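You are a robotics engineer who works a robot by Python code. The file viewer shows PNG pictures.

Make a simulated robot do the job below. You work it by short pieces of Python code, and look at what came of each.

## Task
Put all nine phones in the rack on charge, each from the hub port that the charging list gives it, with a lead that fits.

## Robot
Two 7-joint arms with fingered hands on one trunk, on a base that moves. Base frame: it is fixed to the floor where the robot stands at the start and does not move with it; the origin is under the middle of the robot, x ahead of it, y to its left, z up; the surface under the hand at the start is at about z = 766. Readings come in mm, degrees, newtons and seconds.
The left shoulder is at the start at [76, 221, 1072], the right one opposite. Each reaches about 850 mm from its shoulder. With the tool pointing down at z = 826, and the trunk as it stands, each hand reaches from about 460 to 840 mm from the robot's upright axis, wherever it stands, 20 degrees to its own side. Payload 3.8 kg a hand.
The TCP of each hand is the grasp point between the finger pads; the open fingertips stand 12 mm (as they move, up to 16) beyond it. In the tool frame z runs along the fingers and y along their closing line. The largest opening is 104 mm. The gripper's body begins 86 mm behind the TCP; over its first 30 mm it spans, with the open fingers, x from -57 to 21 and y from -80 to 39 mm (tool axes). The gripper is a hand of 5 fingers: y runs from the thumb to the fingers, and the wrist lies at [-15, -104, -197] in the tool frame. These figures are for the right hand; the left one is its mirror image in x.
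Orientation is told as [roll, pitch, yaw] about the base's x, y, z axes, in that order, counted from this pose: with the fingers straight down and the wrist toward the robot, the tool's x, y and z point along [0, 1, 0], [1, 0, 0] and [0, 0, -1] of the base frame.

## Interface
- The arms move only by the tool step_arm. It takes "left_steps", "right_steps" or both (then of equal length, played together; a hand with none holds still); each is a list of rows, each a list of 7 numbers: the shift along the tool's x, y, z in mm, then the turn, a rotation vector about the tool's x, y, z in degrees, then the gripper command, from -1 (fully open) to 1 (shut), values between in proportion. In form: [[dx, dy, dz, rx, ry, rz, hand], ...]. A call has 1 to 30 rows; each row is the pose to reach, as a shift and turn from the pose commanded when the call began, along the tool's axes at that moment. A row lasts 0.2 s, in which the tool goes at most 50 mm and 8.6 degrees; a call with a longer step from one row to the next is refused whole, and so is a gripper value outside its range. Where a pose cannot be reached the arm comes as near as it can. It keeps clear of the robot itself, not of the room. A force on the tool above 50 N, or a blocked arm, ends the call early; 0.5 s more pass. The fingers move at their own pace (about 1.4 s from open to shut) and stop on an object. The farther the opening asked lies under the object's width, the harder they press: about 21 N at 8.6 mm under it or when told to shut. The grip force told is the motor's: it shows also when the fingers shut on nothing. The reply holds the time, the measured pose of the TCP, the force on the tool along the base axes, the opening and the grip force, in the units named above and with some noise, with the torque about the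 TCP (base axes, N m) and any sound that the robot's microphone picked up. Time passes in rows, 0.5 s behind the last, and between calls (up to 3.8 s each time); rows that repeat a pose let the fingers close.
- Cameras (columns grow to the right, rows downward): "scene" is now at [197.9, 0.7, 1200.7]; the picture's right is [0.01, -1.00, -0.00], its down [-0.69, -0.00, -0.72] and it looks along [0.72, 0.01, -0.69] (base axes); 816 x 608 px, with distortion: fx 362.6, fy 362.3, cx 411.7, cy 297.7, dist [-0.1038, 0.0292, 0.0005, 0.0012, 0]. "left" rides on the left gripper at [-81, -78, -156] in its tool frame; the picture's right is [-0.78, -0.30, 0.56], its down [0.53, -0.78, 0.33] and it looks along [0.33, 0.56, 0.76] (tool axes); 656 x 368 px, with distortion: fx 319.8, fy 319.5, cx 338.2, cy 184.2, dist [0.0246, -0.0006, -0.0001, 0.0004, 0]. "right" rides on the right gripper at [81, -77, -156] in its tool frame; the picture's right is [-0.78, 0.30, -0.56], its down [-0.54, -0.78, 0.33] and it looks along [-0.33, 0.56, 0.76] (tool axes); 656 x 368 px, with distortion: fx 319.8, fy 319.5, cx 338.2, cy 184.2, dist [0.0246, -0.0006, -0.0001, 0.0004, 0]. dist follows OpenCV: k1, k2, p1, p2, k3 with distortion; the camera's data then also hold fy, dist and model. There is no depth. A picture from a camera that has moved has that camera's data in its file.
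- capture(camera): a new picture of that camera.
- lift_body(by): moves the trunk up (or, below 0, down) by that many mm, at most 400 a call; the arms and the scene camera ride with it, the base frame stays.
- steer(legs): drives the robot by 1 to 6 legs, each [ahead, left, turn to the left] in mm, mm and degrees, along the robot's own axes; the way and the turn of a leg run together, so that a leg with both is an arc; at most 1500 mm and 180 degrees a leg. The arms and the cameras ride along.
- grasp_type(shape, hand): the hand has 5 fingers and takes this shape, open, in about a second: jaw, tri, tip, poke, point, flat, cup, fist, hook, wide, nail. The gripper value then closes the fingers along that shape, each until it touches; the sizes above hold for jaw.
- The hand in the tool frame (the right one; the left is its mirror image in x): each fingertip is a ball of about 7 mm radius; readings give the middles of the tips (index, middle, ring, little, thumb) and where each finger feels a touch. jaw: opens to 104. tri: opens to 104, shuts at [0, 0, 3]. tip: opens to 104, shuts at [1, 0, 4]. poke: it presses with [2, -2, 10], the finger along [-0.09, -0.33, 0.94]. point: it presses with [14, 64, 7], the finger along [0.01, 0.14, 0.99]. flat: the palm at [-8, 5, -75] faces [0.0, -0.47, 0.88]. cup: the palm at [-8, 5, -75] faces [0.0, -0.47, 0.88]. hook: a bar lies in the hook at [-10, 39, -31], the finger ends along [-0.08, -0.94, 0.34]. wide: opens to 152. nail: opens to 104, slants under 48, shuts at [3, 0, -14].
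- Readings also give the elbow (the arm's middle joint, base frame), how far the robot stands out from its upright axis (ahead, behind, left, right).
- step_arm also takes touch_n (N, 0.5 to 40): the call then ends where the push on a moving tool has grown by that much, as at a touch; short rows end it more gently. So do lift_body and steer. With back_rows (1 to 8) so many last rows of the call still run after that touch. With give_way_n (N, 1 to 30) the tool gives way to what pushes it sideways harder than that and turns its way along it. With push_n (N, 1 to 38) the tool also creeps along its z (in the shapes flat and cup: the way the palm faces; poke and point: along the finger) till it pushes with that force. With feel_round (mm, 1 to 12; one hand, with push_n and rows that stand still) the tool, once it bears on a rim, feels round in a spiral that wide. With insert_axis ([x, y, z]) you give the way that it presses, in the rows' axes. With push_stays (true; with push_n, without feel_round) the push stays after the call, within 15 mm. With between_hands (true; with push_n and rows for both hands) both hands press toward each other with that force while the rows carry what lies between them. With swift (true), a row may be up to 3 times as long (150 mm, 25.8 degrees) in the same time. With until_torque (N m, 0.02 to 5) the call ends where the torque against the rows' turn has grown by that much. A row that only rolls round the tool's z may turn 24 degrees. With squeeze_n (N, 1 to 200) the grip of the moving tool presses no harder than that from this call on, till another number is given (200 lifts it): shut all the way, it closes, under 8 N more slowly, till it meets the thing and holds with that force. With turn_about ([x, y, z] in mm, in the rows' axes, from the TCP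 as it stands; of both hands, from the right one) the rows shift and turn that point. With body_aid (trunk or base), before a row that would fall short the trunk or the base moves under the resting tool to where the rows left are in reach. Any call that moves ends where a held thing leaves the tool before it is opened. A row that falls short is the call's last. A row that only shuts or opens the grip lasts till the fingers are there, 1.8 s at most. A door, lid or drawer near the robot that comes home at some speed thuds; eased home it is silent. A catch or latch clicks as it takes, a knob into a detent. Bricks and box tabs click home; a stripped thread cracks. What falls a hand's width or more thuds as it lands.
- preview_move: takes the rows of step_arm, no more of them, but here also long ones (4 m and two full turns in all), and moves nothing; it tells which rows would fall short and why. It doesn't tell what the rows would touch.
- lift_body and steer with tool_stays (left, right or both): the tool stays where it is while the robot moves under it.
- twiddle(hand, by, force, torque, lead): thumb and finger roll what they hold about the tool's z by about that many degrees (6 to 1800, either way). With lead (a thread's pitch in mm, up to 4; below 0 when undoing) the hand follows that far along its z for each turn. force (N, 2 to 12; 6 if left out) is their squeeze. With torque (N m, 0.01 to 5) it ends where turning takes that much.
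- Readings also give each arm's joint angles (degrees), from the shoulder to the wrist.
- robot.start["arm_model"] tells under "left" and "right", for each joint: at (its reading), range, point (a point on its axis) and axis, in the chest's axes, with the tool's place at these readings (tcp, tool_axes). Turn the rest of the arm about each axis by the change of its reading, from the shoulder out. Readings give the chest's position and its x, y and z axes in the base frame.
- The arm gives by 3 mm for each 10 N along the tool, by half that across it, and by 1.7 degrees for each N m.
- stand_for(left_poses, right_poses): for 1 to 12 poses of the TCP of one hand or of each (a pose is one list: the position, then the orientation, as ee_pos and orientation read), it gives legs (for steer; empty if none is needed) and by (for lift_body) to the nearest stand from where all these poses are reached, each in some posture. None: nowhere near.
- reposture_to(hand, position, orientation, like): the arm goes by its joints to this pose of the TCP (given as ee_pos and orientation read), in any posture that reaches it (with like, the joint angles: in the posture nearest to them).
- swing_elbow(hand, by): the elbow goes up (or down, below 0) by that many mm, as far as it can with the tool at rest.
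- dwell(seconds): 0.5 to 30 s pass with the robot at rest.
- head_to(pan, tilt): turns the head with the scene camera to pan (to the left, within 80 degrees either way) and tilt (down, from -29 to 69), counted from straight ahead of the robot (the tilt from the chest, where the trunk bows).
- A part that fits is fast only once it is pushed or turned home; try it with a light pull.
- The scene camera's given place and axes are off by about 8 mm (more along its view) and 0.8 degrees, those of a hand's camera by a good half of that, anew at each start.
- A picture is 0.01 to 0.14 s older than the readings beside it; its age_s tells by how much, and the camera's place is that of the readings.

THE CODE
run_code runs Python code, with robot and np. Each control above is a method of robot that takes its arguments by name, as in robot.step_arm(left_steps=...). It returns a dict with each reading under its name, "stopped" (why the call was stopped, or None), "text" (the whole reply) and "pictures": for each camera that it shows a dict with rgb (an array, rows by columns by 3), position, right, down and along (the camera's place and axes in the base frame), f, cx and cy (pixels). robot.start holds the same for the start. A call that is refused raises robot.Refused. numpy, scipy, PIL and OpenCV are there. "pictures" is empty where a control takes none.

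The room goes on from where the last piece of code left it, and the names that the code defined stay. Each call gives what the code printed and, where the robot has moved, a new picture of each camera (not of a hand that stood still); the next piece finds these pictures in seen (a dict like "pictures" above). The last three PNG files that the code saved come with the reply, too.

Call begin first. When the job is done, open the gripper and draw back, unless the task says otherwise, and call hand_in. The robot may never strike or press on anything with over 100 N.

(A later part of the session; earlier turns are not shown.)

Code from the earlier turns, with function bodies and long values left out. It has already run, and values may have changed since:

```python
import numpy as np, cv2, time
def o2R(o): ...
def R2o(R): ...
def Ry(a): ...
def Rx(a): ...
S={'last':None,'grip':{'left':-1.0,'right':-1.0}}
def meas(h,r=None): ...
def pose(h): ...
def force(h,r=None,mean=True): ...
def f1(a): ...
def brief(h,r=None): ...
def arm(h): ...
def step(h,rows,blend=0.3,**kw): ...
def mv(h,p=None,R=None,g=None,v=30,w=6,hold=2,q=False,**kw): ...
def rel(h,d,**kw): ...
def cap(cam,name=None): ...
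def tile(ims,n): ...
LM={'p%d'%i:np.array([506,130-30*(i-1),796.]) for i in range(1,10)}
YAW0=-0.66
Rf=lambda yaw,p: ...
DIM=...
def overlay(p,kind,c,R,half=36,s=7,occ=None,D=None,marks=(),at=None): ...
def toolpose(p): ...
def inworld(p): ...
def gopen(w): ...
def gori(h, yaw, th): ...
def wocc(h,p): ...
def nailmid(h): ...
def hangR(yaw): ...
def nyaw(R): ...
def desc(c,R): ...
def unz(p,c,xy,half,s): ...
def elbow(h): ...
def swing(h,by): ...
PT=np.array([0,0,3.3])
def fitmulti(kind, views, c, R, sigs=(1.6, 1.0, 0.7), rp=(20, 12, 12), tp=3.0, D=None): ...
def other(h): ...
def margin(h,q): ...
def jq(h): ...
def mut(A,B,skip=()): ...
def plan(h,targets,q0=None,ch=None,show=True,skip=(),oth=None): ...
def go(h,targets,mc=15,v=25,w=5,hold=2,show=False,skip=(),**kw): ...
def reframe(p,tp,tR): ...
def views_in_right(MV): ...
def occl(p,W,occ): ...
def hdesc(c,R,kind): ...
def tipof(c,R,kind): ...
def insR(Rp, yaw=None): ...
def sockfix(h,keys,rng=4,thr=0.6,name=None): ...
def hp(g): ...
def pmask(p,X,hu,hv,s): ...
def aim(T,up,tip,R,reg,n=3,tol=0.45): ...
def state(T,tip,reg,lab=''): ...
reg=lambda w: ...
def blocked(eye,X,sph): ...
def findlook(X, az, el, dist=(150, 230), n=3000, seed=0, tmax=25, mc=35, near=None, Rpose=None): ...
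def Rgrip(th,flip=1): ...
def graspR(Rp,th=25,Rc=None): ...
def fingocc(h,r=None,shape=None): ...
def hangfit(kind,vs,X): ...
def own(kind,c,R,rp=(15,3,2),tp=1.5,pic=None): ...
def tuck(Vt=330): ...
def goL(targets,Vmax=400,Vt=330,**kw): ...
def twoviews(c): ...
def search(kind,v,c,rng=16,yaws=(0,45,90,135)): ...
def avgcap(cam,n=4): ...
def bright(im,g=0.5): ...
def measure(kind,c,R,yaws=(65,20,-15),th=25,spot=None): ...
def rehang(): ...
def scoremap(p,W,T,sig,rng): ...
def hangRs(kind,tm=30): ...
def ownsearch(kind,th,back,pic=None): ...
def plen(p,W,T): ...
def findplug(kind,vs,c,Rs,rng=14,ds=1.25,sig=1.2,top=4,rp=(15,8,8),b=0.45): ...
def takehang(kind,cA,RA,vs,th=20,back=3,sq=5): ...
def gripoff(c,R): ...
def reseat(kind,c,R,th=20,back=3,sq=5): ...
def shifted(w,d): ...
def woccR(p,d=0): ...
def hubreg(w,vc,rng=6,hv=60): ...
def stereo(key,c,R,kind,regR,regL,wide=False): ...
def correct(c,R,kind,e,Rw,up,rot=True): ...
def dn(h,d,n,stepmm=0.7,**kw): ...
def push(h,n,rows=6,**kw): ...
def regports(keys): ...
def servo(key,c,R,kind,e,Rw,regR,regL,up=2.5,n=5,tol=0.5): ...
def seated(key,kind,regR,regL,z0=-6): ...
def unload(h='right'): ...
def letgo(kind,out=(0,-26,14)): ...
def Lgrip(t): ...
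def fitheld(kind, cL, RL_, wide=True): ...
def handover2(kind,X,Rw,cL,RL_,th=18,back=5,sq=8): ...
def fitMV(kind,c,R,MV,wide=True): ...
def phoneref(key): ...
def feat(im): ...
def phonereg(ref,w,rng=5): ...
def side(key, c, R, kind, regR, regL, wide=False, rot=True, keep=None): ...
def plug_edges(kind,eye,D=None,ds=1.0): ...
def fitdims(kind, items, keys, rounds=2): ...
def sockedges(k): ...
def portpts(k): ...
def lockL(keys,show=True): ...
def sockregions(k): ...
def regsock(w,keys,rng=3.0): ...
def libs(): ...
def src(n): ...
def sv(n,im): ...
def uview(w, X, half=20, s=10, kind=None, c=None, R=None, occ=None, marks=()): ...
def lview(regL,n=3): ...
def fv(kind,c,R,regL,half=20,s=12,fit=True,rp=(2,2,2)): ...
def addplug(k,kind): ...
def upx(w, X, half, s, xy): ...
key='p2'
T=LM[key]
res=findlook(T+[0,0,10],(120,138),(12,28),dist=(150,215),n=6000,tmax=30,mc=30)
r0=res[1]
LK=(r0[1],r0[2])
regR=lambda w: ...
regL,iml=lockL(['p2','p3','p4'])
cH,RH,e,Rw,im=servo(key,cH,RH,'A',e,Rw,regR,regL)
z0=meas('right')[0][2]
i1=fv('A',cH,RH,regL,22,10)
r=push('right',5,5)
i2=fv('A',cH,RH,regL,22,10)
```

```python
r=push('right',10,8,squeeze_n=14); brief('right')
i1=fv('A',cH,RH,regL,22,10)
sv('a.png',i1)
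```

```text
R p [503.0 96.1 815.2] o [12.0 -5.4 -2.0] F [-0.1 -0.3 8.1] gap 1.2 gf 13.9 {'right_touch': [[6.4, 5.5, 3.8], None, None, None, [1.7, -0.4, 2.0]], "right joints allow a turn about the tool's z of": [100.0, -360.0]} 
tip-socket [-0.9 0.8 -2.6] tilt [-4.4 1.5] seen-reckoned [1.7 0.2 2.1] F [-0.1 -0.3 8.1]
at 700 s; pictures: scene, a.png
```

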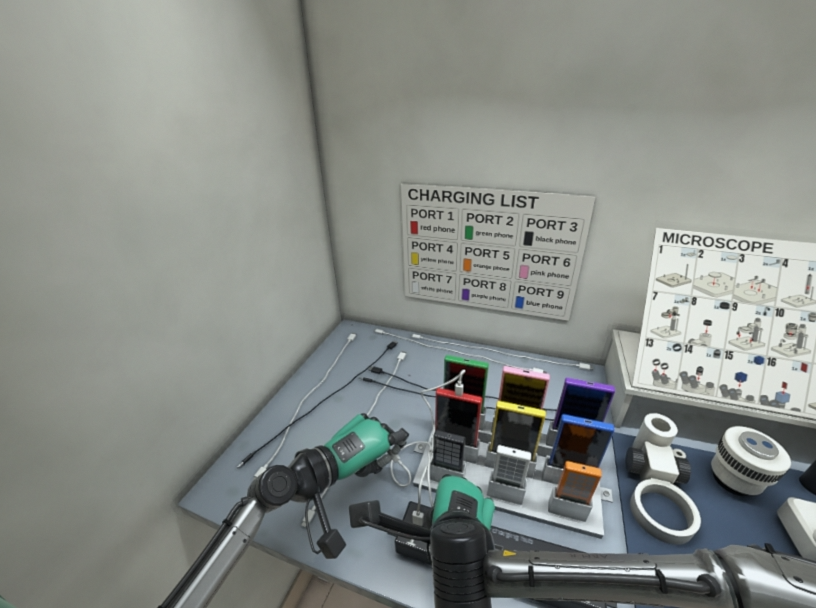

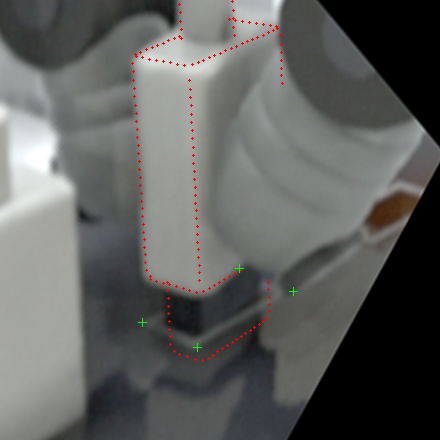

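```python
print(S['last']['right_fingertips'])
c_,R_,e,Rw,im=stereo(key,cH+[0,0,-2],RH,'A',regR,regL,wide=True)
sv('a.png',im)
```

```text
[[6.6, 10.3, 4.4], [-8.6, -2.9, -58.0], [-24.6, -4.4, -64.2], [-37.1, -5.7, -70.6], [1.1, -5.9, 3.7]]
tip-socket [0.2 0.6 -3.2] tilt [-2.2 0.3] yaw 10.7 | sc 1.10 [0.1 0.2] reg R [-1.6 1.3] 0.74 L [-0.2 0.0] 0.14 | c [1.0 3.2 3.4]  theta 11.8 lean -7.6 twist -11.8
at 700 s; pictures: a.png
```

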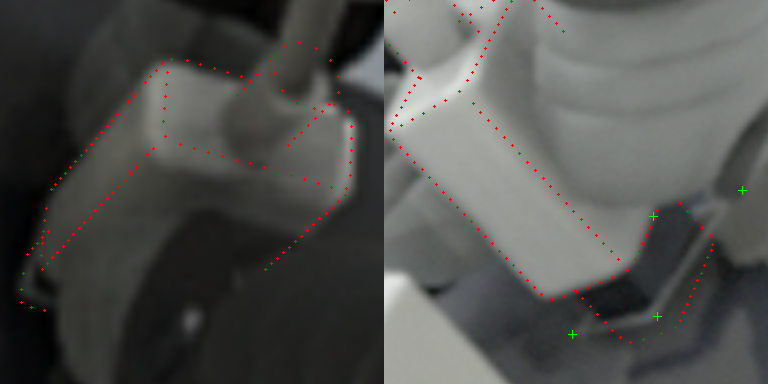

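```python
src('reseat'); src('gripoff')
F=unload(); brief('right'); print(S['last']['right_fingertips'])
c_,R_,e,Rw,im=stereo(key,c_,R_,'A',regR,regL,wide=True)
sv('a.png',im)
```

```text
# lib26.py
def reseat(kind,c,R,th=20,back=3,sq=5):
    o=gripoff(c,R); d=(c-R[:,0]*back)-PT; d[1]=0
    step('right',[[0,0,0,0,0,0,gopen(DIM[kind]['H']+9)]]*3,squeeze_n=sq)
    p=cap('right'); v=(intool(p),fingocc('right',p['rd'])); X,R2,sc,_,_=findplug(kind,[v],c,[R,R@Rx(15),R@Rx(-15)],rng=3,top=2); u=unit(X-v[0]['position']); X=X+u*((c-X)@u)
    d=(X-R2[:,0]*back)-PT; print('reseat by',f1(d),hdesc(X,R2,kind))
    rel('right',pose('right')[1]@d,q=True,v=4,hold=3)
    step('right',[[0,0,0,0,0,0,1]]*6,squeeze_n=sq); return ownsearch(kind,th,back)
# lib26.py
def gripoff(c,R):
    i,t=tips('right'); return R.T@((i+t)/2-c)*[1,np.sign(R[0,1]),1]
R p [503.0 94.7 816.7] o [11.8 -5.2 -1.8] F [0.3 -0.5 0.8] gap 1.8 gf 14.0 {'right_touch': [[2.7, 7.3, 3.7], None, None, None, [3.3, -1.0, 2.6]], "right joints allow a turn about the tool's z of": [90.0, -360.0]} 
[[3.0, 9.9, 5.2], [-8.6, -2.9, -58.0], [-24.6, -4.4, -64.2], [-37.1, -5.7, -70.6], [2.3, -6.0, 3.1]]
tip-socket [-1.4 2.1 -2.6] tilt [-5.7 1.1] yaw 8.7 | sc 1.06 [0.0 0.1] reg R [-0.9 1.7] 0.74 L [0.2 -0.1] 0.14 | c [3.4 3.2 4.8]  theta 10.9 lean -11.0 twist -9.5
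at 702 s; pictures: scene, a.png
```

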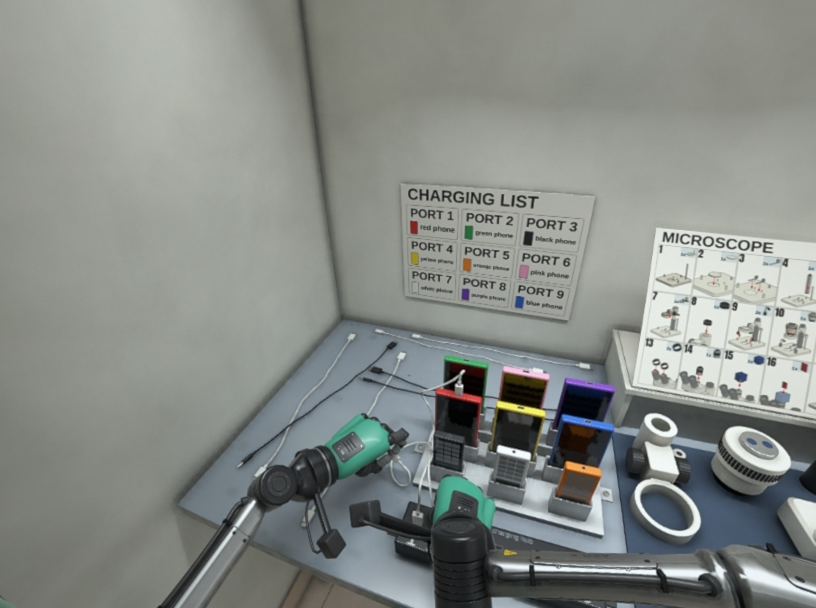

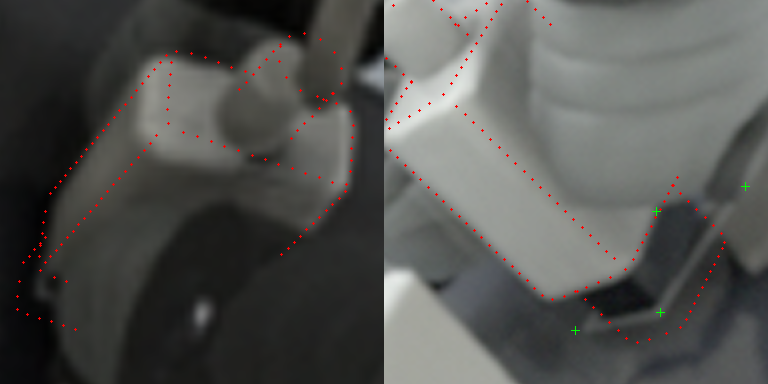

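```python
step('right',[[0,0,0,0,0,0,1]]*3,squeeze_n=4)
rel('right',[1.5,1.8,0],v=1,q=True,hold=3); brief('right'); print(S['last']['right_fingertips'])
c_,R_,e,Rw,im=stereo(key,cH,RH,'A',regR,regL,wide=True)
w=lview(regL); r_=inworld(avgcap('right',3)); r_['rgb']=bright(r_['rgb'],0.6)
sv('a.png',im); sv('b.png',tile([uview(w,T+[0,0,14],22,10),uview(r_,T+[0,0,14],22,10)],2))
```

```text
R p [504.9 97.2 816.8] o [11.8 -5.2 -1.8] F [-0.4 -0.2 3.2] gap 0.0 gf 3.7 {'right_touch': [[1.5, 6.1, 3.5], None, None, None, [0.8, -1.5, 3.9]], "right joints allow a turn about the tool's z of": [90.0, -360.0]} 
[[0.7, 11.2, 6.0], [-9.1, -2.1, -56.3], [-24.7, -5.0, -63.0], [-36.5, -6.7, -68.1], [1.1, -7.9, 3.8]]
tip-socket [-0.9 1.1 -1.2] tilt [-4.7 -0.6] yaw -0.9 | sc 1.12 [0.1 0.2] reg R [-1.5 0.9] 0.78 L [0.1 0.2] 0.14 | c [0.2 2.0 3.0]  theta 12.6 lean -9.9 twist -0.4
at 705 s; pictures: scene, a.png, b.png
```

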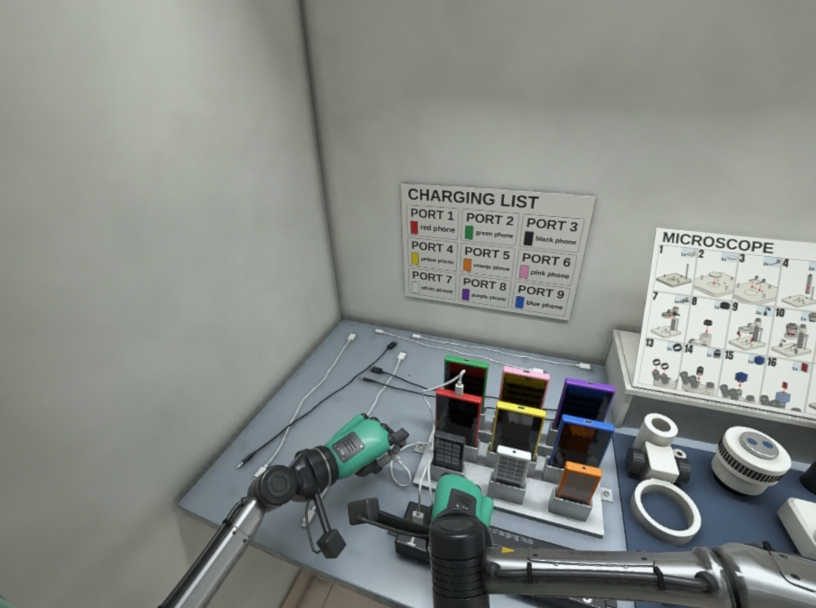

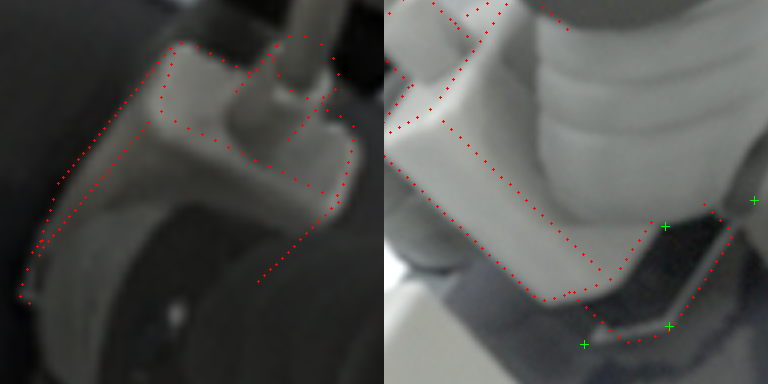

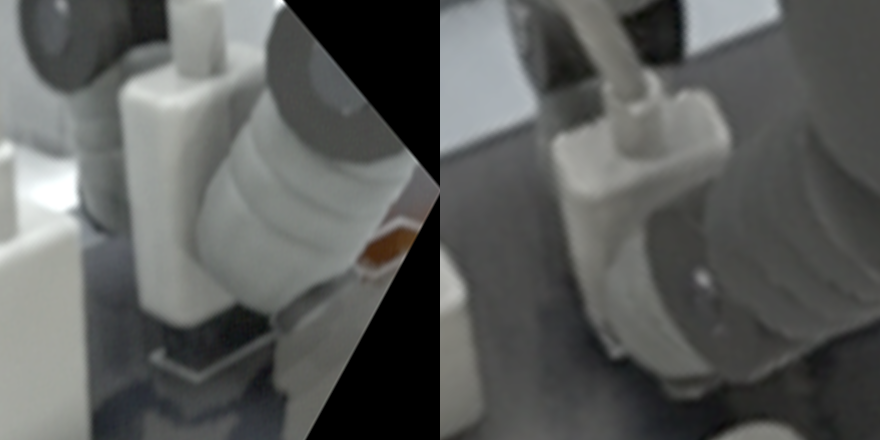

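```python
rel('right',[-0.8,0,0],v=1,q=True,hold=1)
r=push('right',13,8,squeeze_n=12); brief('right'); print(S['last']['right_fingertips'])
i1=fv('A',c_,R_,regL,22,10)
sv('a.png',i1)
```

```text
R p [505.1 98.1 810.4] o [12.0 -5.3 -1.7] F [-1.3 1.0 8.4] gap 1.4 gf 12.4 {'right_touch': [[1.2, 6.3, 4.5], None, None, None, [0.5, -2.1, 4.3]], "right joints allow a turn about the tool's z of": [100.0, -360.0]} 
[[1.7, 10.3, 3.4], [-8.5, -2.9, -58.3], [-25.3, -4.8, -65.4], [-36.5, -5.8, -71.5], [0.4, -6.8, 3.1]]
tip-socket [-0.6 1.2 -6.6] tilt [-4.0 -0.8] seen-reckoned [0.4 -0.6 1.5] F [-1.3 1.0 8.4]
at 707 s; pictures: scene, right, a.png
```

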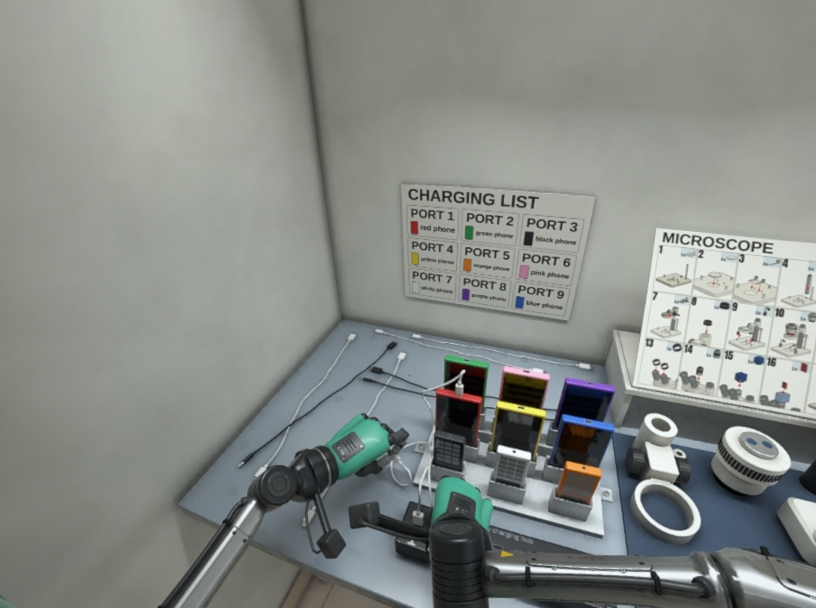

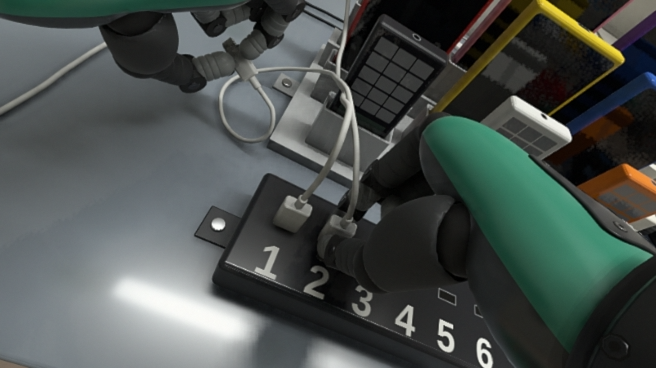

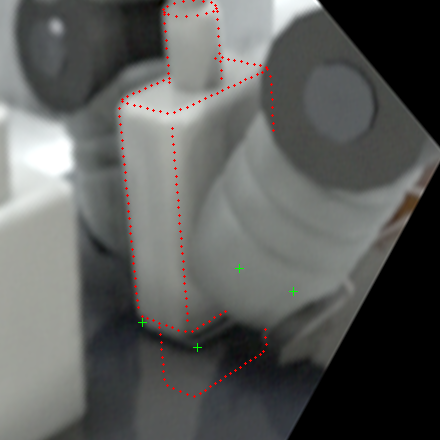

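```python
rel('right',[-1.0,-0.5,-2],v=1,q=True,hold=0)
r=push('right',14,6,squeeze_n=16); brief('right'); print(S['last']['right_fingertips'])
i1=fv('A',c_,R_,regL,22,10)
sv('a.png',i1)
```

```text
R p [504.0 96.9 808.8] o [12.0 -5.5 -1.8] F [-0.3 1.1 13.3] gap 2.3 gf 15.8 {'right_touch': [[1.5, 7.1, 3.8], None, None, None, [-1.2, -2.8, 5.1]], "right joints allow a turn about the tool's z of": [100.0, -360.0]} 
[[1.7, 10.3, 3.4], [-8.5, -2.9, -58.3], [-25.3, -4.8, -65.4], [-36.5, -5.8, -71.5], [0.3, -6.2, 3.9]]
tip-socket [-0.6 1.2 -8.5] tilt [-3.1 1.4] seen-reckoned [0.5 -0.5 1.5] F [-0.3 1.1 13.3]
at 710 s; pictures: scene, a.png
```

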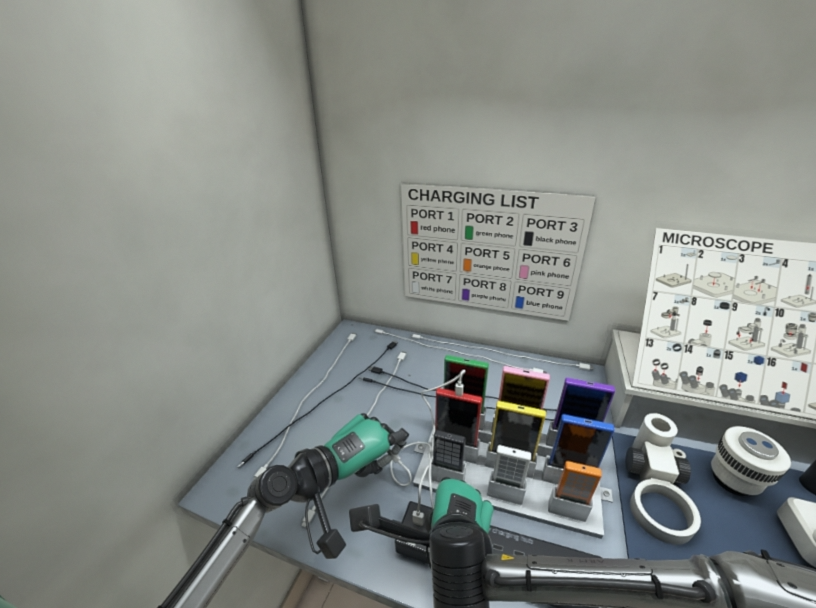

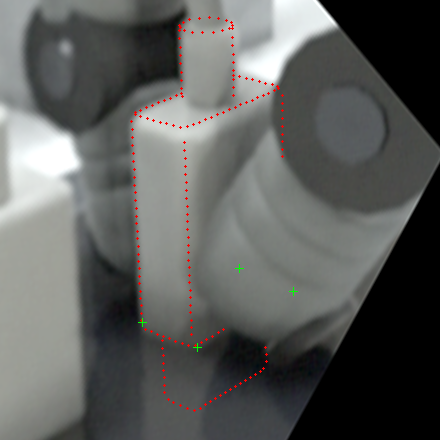

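```python
HEARD=[]
def upd(r):
    if 'left_ee_pos' in r: S['last']=r
    if r.get('heard'): HEARD.append((r.get('t'),r['heard'])); print('   HEARD',r.get('t'),r['heard'])
    return r
F=unload(); print(F)
i1=fv('A',c_,R_,regL,22,10)
letgo('A')
X,Rw,im=seated(key,'A',regR,regL,-8.5)
w=lview(regL)
sv('a.png',tile([i1,uview(w,T+[0,0,10],22,10,'A',T+[0,0,11.4],hangR(YAW0))],2)); sv('b.png',im)
```

```text
[1.26 2.87 1.12]
tip-socket [2.7 3.1 -7.3] tilt [-3.2 3.1] seen-reckoned [3.7 1.9 2.2] F [1.3 2.9 1.1]
let go, F before [1.3 2.9 1.1] after [-0.0 -0.1 0.0]
body face above socket -0.5 off [-0.0 -1.0] tilt [-0.4 2.1] yaw -4.1 sc 1.16 [0.1 0.1] L [1.2 1.7 0.2] 0.14190249369861951
at 715 s; pictures: scene, right, a.png, b.png
```

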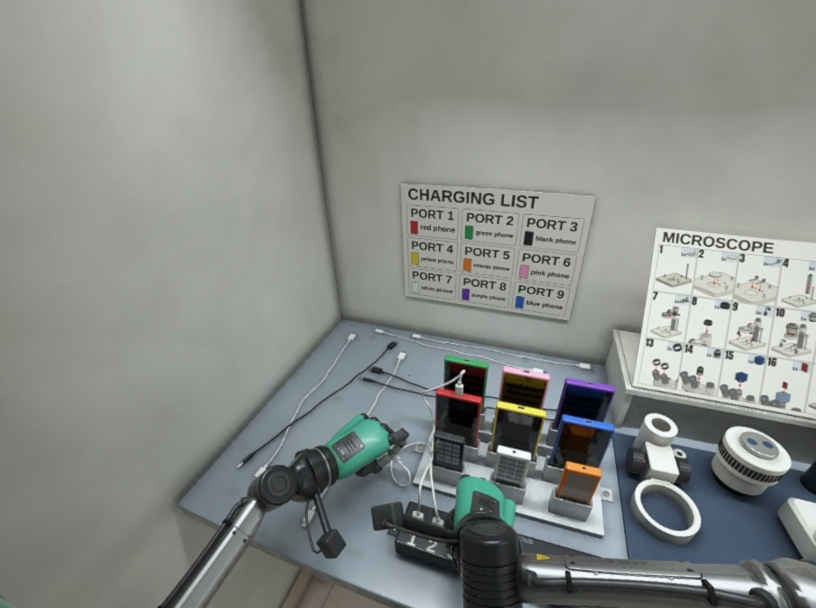

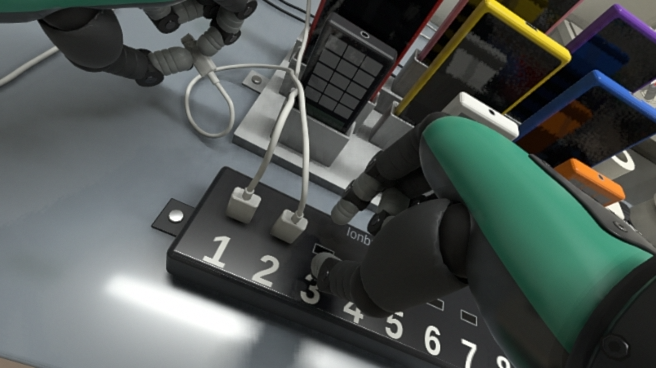

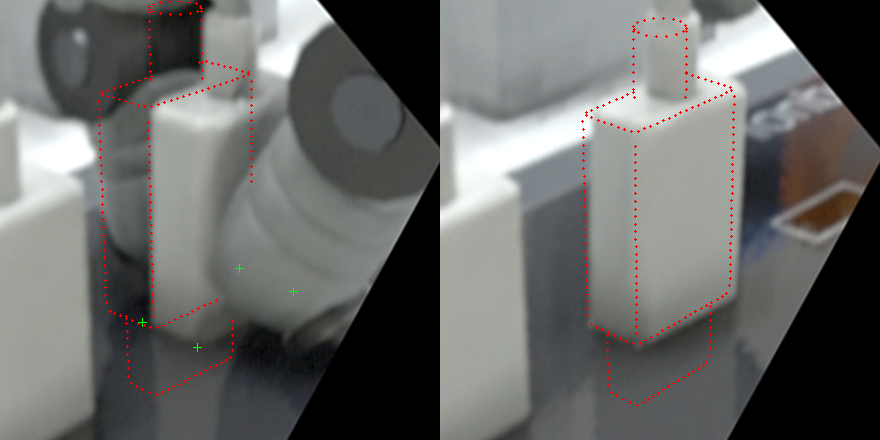

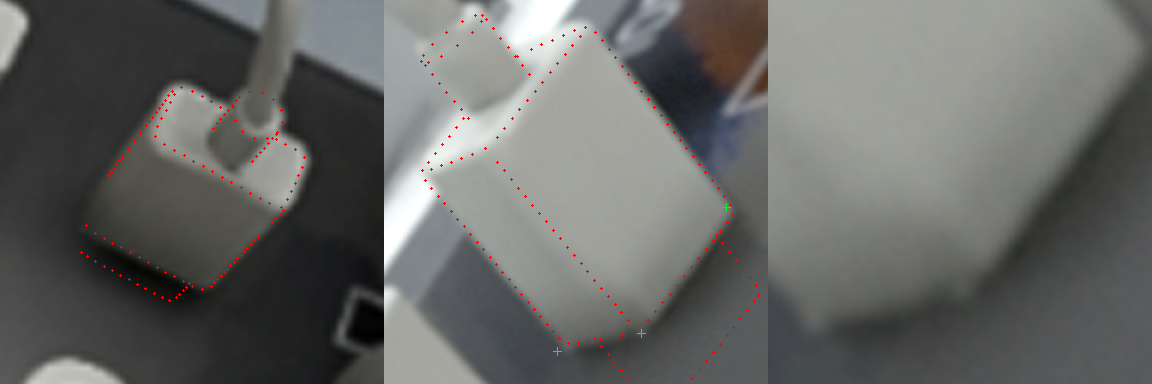

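```python
def regrip(key,kind,regR,Rg=None,up=None,sq=10):
    T=LM[key]; Rg=gori('right',YAW0,-12) if Rg is None else Rg; up=DIM[kind]['L']/2+5 if up is None else up; gp=T+[0,0,up]
    mv('right',gp-Rg@PT-Rg@[22,0,10],Rg,g=gopen(DIM[kind]['H']+14),v=8,hold=3,q=True)
    p=cap('right'); d,sc=regR(inworld(p)); tp,tR=toolpose(p); off=pose('right')[0]-tp
    mv('right',gp+d+off-Rg@PT,Rg,v=5,hold=3,q=True)
    p=cap('right'); d,sc=regR(inworld(p)); tp,tR=toolpose(p); e=gp+d-(tp+tR@PT); print('grip off',f1(e))
    if np.linalg.norm(e)>1: rel('right',e,v=3,hold=3,q=True)
    step('right',[[0,0,0,0,0,0,1]]*5,squeeze_n=sq); brief('right')
def tug(n=3.0):
    F0=force('right'); z0=meas('right')[0][2]; p,R=pose('right')
    r=step('right',[list(R.T@np.array([0,0,0.3*(i+1)]))+[0,0,0,1] for i in range(14)],touch_n=n)
    r2=upd(robot.dwell(seconds=0.6)); print('tug: stopped',bool(r['stopped']),'F',f1(force('right')),'rose %.1f'%(meas('right')[0][2]-z0))
regrip(key,'A',regR)
r=push('right',12,7,squeeze_n=14); brief('right'); unload()
tug(3.0)
w=lview(regL); sv('a.png',uview(w,T+[0,0,10],22,10,'A',T+[0,0,11.4],hangR(YAW0)))
```

```text
grip off [-0.0 1.6 -0.2]
R p [507.1 94.8 816.7] o [11.9 -0.3 -0.6] F [0.4 0.0 0.1] gap 5.4 gf 10.0 {'right_touch': [[1.5, 2.8, 4.7], None, None, None, [-0.2, -4.6, 2.1]], "right joints allow a turn about the tool's z of": [100.0, -210.0]} 
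R p [506.9 96.4 814.4] o [12.2 -0.6 -0.6] F [0.7 -0.7 10.1] gap 4.6 gf 13.4 {'right_touch': [[1.1, 3.0, 3.7], None, None, None, [0.4, -4.9, 2.2]], "right joints allow a turn about the tool's z of": [100.0, -200.0]} 
tug: stopped True F [3.1 1.4 -0.3] rose 1.8
at 728 s; pictures: scene, right, a.png
```

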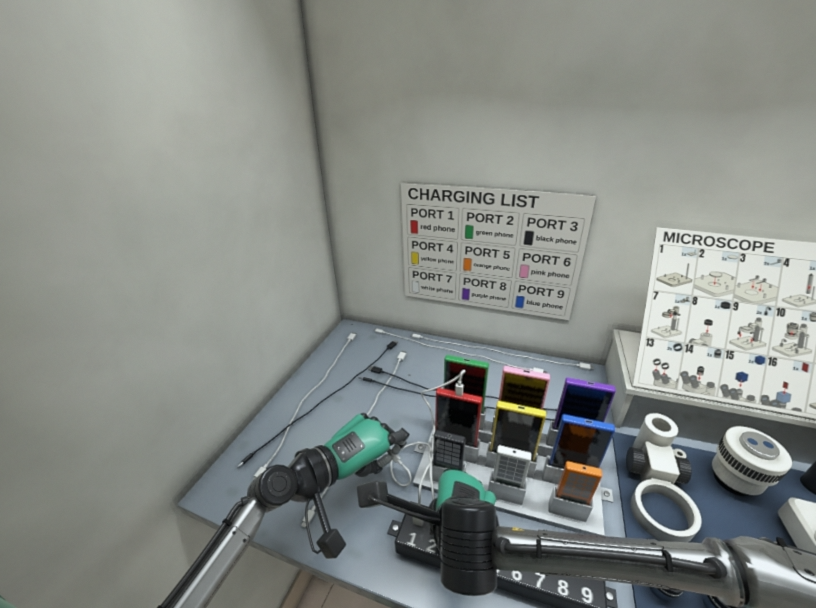

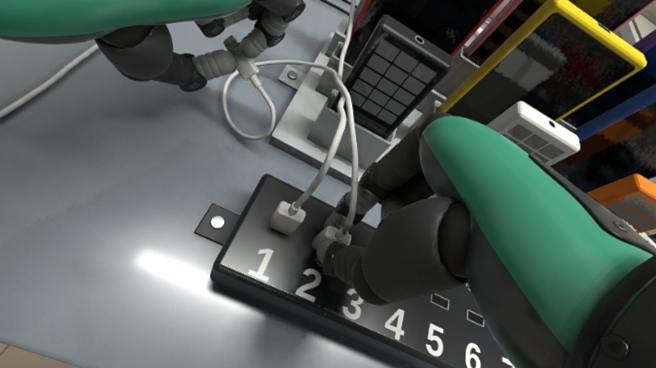

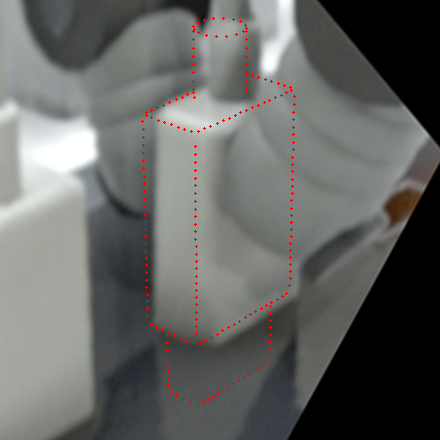

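```python
def tug(n=2.5):
    z0=meas('right')[0][2]
    for i in range(6):
        F=force('right'); p,R=pose('right'); d=np.array([F[0]*0.15,F[1]*0.15,0.8]); step('right',[list(R.T@d)+[0,0,0,1]]*3,blend=0)
        F=force('right'); print('  F',f1(F),'rose %.1f'%(meas('right')[0][2]-z0))
        if F[2]<-n: return True
    return False
print(tug())
w=lview(regL); sv('a.png',uview(w,T+[0,0,10],22,10,'A',T+[0,0,11.4],hangR(YAW0)))
```

```text
F [1.5 2.0 -1.5] rose 0.3
  F [1.3 0.6 -2.8] rose -0.3
True
at 730 s; pictures: scene, a.png
```

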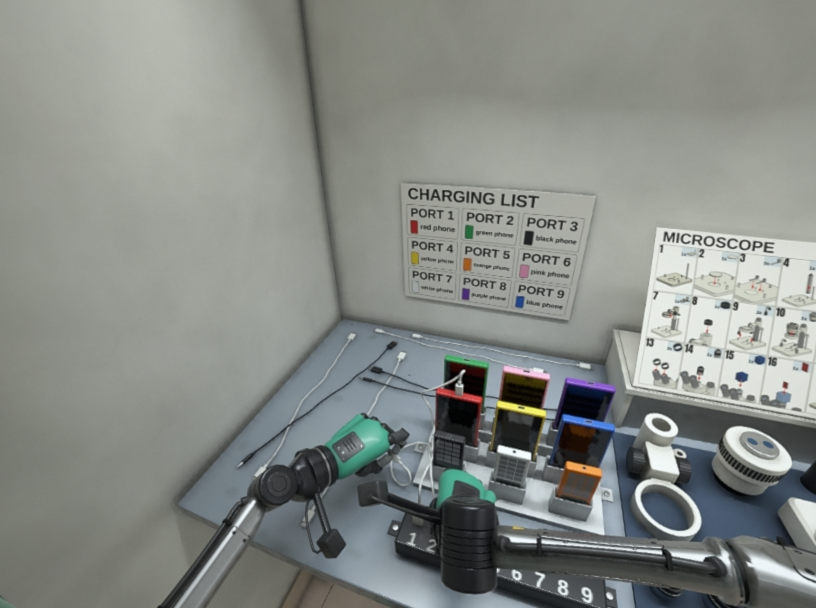

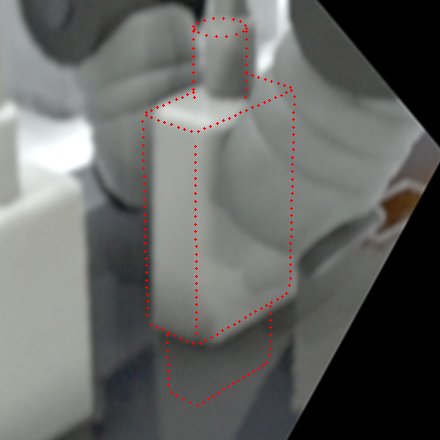

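```python
push('right',6,4); letgo('A'); addplug('p2','A')
go('right',[(pose('right')[0]+[-5,-25,50],pose('right')[1]),([500,20,980],gori('right',10,-18))],v=20)
HOc=np.array([585,195,1005.]); RlH=o2R([0,0,-8])@Ry(-58)@Rx(-45)
goL([(LK[0]+[0,40,30],LK[1]),([600,260,930],Rf(-20,45))],v=12,w=4)
s1=cap('scene')
goL((HOc-RlH@[-8,-2,-8],RlH),v=12,w=4)
brief('left'); arm('right')
sv('a.png',s1['rgb'])
```

```text
let go, F before [2.0 1.6 0.7] after [-0.3 0.1 -0.1]
L p [596.9 261.7 933.0] o [0.5 -45.0 -20.5] F [0.2 0.4 0.0] gap 4.3 gf 9.6 {'left_touch': [[-4.1, 3.9, -11.9], None, None, None, [-3.0, -7.2, -8.3]], "left joints allow a turn about the tool's z of": [210.0, -20.0]} 
   err 4.6 mm 0.4 deg
L p [592.5 193.8 996.6] o [-66.4 -22.2 32.4] F [-0.1 0.0 -0.2] gap 4.4 gf 9.4 {'left_touch': [[-3.9, 4.0, -12.6], None, None, None, [-2.8, -7.0, -8.6]], "left joints allow a turn about the tool's z of": [10.0, -10.0]} 
   right q [87.2, 43.2, -90.4, 130.7, 46.8, -67.5, 91.0] elbow [365.0 -399.4 1168.3] chest [97.2 0.4 1204.9]
at 747 s; pictures: scene, right, left, a.png
```

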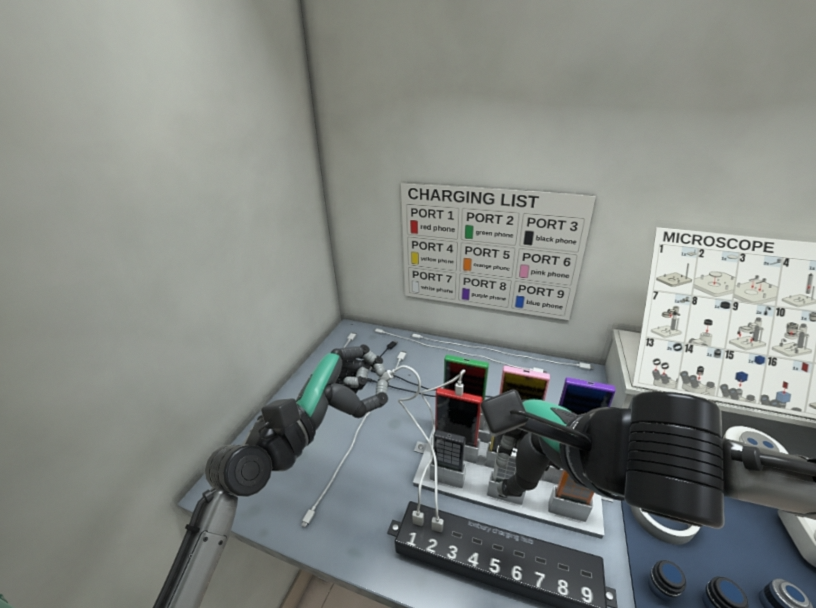

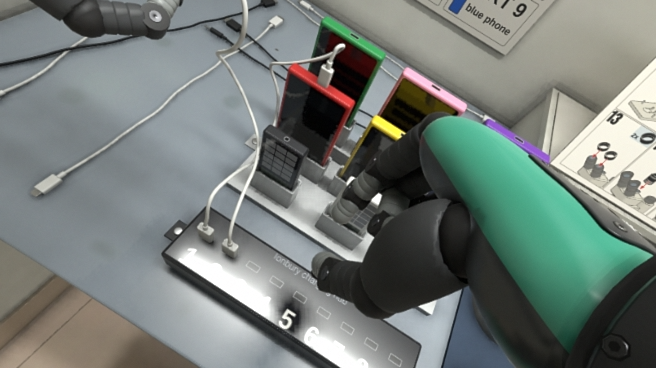

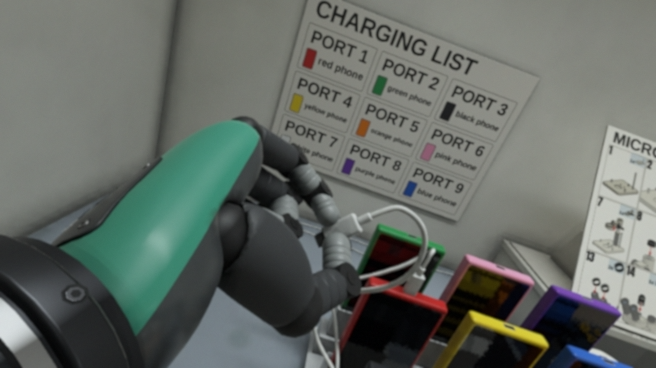

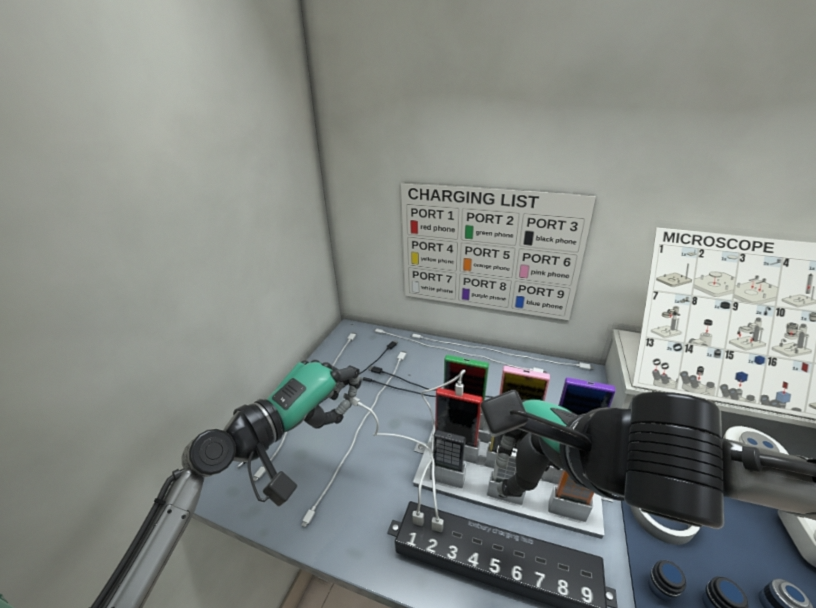

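```python
RrH=RlH@Lgrip(17)@Rgrip(18,1).T
pre=HOc-RrH@[35,0,55]; print(f1(pre),f1(R2o(RrH)))
go('right',([510,40,1060],gori('right',25,-25)),v=20)
if elbow('right')[2]>1130: swing('right',-120)
mv('right',g=0.3,hold=1,q=True)
go('right',(pre,RrH),v=15,hold=3,show=True)
X,Rw,cL,RL_,im=fitheld('C',np.array([-9,-2,-9.]),Lgrip(17))
sv('a.png',im)
```

```text
[550.1 140.9 1015.3] [46.1 37.3 -39.8]
   right q [63.5, 35.0, -52.3, 123.2, 61.8, -77.0, 57.2] elbow [358.9 -370.4 1084.2] chest [97.3 0.1 1203.3]
[550.1 140.9 1015.3] q [ 52   9 -56 111  30 -94 138] e0/0 el [ 363 -245 1015] thumb-o.thumb:53 index-o.thumb:82 index-pl_red:96 
held: in left c [-9.5 -2.0 -10.2] axis [ 0.96  0.01 -0.26] width [-0.05  0.99 -0.15] sc 1.11 [0.1 0.1]
at 755 s; pictures: scene, right, a.png
```

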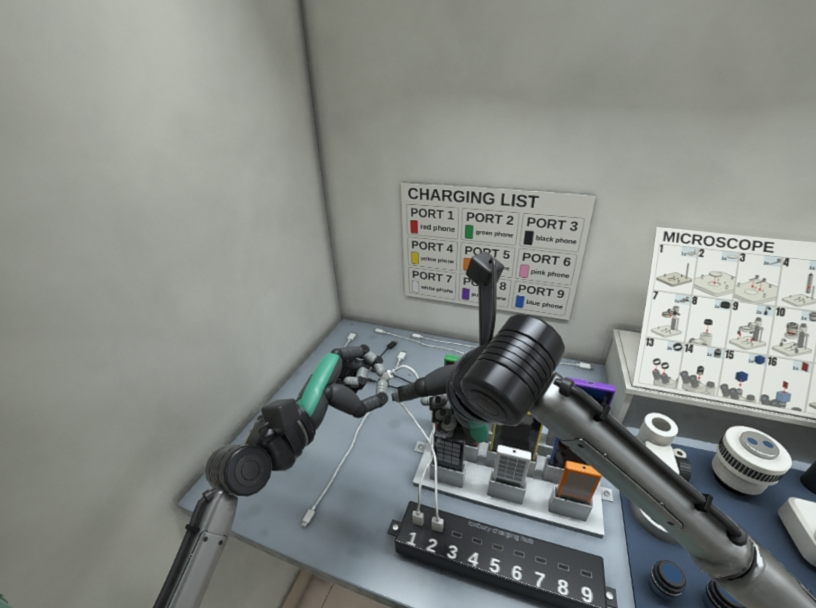

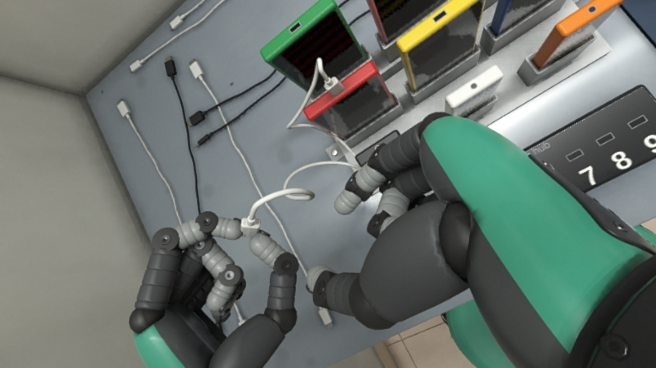

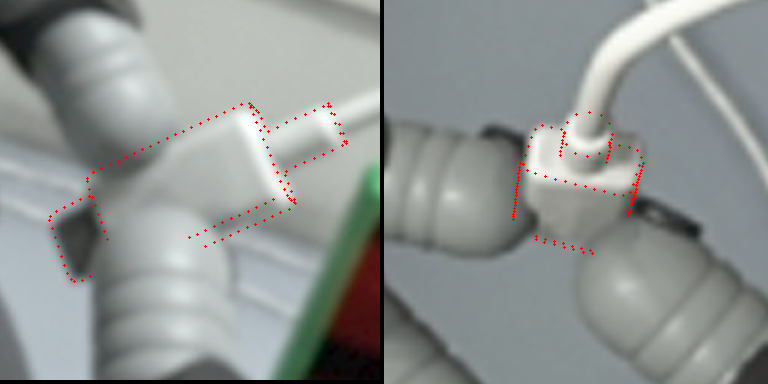

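```python
th=16
Rg=graspR(Rw,th); gp=X-Rw[:,0]*5
go('right',(gp-Rg@PT-Rg@[16,0,14],Rg),skip=('index','thumb'),v=8,hold=3,show=True,mc=8)
X,Rw,cL,RL_,im0=fitheld('C',cL,RL_,wide=False)
X,Rw,im=handover2('C',X,Rw,cL,RL_,th=th)
sv('a.png',tile([im0,im],1))
```

```text
[571.6 171.2 1010.5] q [ 56   8 -60 104  29 -85 132] e0/0 el [ 374 -236 1029] curl-o.thumb:47 index-pl_red:74 curl-pl_red:88 
held: in left c [-9.2 -1.6 -9.5] axis [ 0.96 -0.02 -0.29] width [-0.    1.   -0.08] sc 1.13 [0.2 0.1]
held: in left c [-9.4 -2.0 -10.8] axis [ 0.94 -0.01 -0.35] width [0.03 1.   0.04] sc 1.13 [1.4 1.3]
off [0.7 -1.8 0.3]
held: in left c [-8.5 -1.4 -10.2] axis [ 0.95 -0.01 -0.32] width [-0.01  1.   -0.06] sc 1.17 [1.6 1.5]
off [-0.0 -0.2 -0.0]
R p [583.3 190.1 1012.7] o [45.5 34.9 -35.5] F [0.6 -0.7 0.1] gap 0.0 gf 7.7 {'right_touch': [[1.1, 3.9, 5.1], None, None, None, [0.7, -3.6, 2.9]], "right joints allow a turn about the tool's z of": [80.0, -360.0]} 
left force [-0.7 1.0 0.0]
at 764 s; pictures: scene, right, a.png
```

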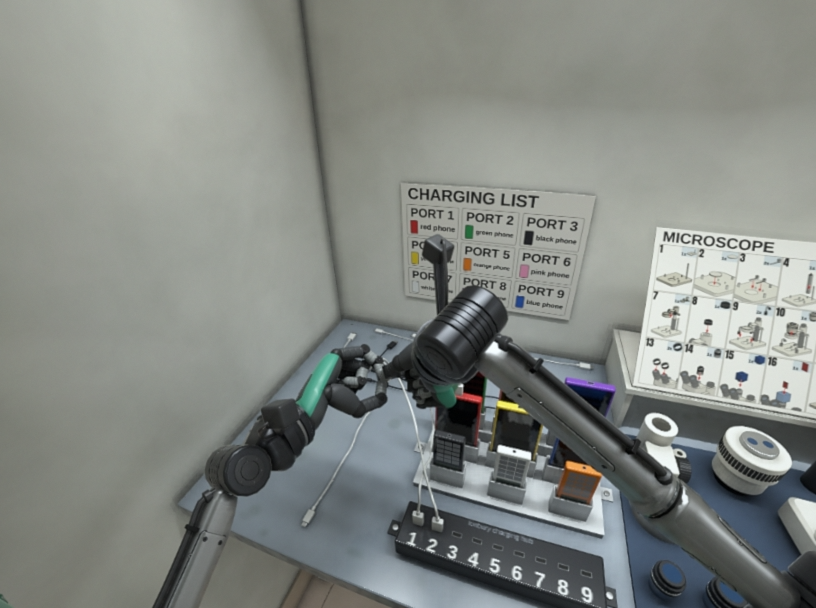

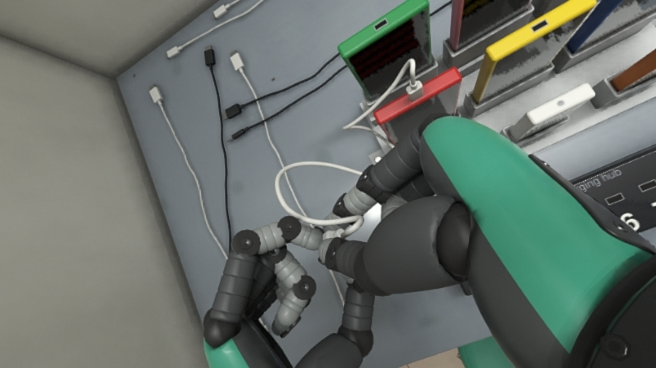

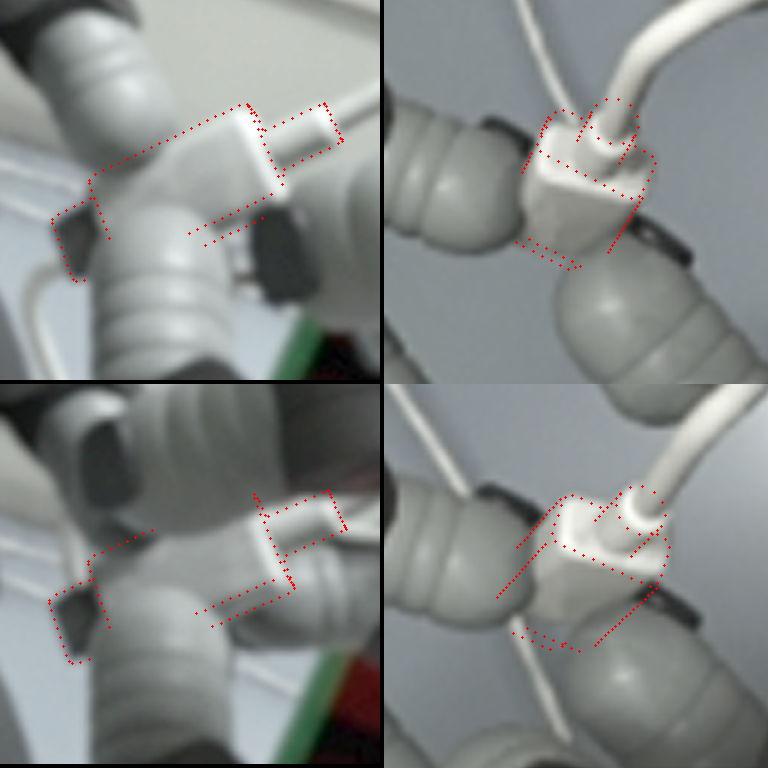

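```python
tp,tR=toolpose(cap('right')); cH,RH=tR.T@(X-tp),tR.T@Rw; print(hdesc(cH,RH,'C'))
step('left',[[0,0,0,0,0,0,gopen(27)]]*3,squeeze_n=200)
rel('left',Rw[:,0]*30,v=6,q=True); brief('right')
l=avgcap('left',2); l['rgb']=bright(l['rgb'],0.7); r=cap('right'); wl=inworld(l); occ=np.vstack([wocc('left',l),wocc('right',r)])
X2,R2,sc,cs,e=findplug('C',[(wl,occ)],X,[Rw@Rx(a) for a in(-15,0,15)],rng=3,ds=0.8,top=2,rp=(12,6,6)); print(f1(X2-X),sc,hdesc(tR.T@(X2-tp),tR.T@R2,'C'))
sv('a.png',overlay(wl,'C',X2,R2,40,6,occ))
rel('left',Rw[:,0]*50,v=15,q=True)
key='green'; T=LM[key]; Ri=insR(RH); tip=tipof(cH,RH,'C')
plan('right',[([600,150,1060],Ri),(T+[0,-26,40]-Ri@tip,Ri),(T+[0,-26,10]-Ri@tip,Ri),(T+[0,0,10]-Ri@tip,Ri),(T+[0,0,-6]-Ri@tip,Ri)])
```

```text
c [0.2 0.0 8.3] tip [-4.0 -0.5 23.9] theta 14.9 lean -1.8 twist 0.8
R p [583.5 190.7 1012.6] o [45.5 34.9 -35.5] F [0.1 0.2 -0.2] gap 0.0 gf 8.4 {'right_touch': [[0.7, 4.3, 5.0], None, None, None, [1.5, -3.2, 4.1]], "left joints allow a turn about the tool's z of": [10.0, -30.0]} 
[-2.7 1.3 -1.7] 0.9413633032538471 c [-2.4 -1.4 10.1] tip [-7.8 -2.1 25.3] theta 19.5 lean -2.5 twist -42.4
[600.0 150.0 1060.0] q [ 81   5 -70  93  40 -89  82] e0/0 el [ 423 -222 1142] index-pl_red:74 curl-pl_red:85 index-red:92 
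[718.1 75.4 1015.7] q [ 79  11 -68  76  43 -72  65] e0/0 el [ 419 -252 1133] index-green:71 thumb-green:72 thumb-pl_red:76 
[718.1 75.4 985.7] q [ 77  11 -70  75  41 -69  66] e0/0 el [ 416 -253 1120] index-green:43 thumb-green:44 thumb-pl_red:50 
[718.1 101.4 985.7] q [ 77   7 -70  71  40 -69  67] e0/0 el [ 418 -229 1123] index-green:43 thumb-pl_red:43 thumb-green:44 
[718.1 101.4 969.7] q [ 76   7 -71  71  39 -67  67] e0/0 el [ 416 -229 1116] index-green:29 thumb-pl_red:29 thumb-green:31
at 769 s; pictures: scene, left, a.png
```

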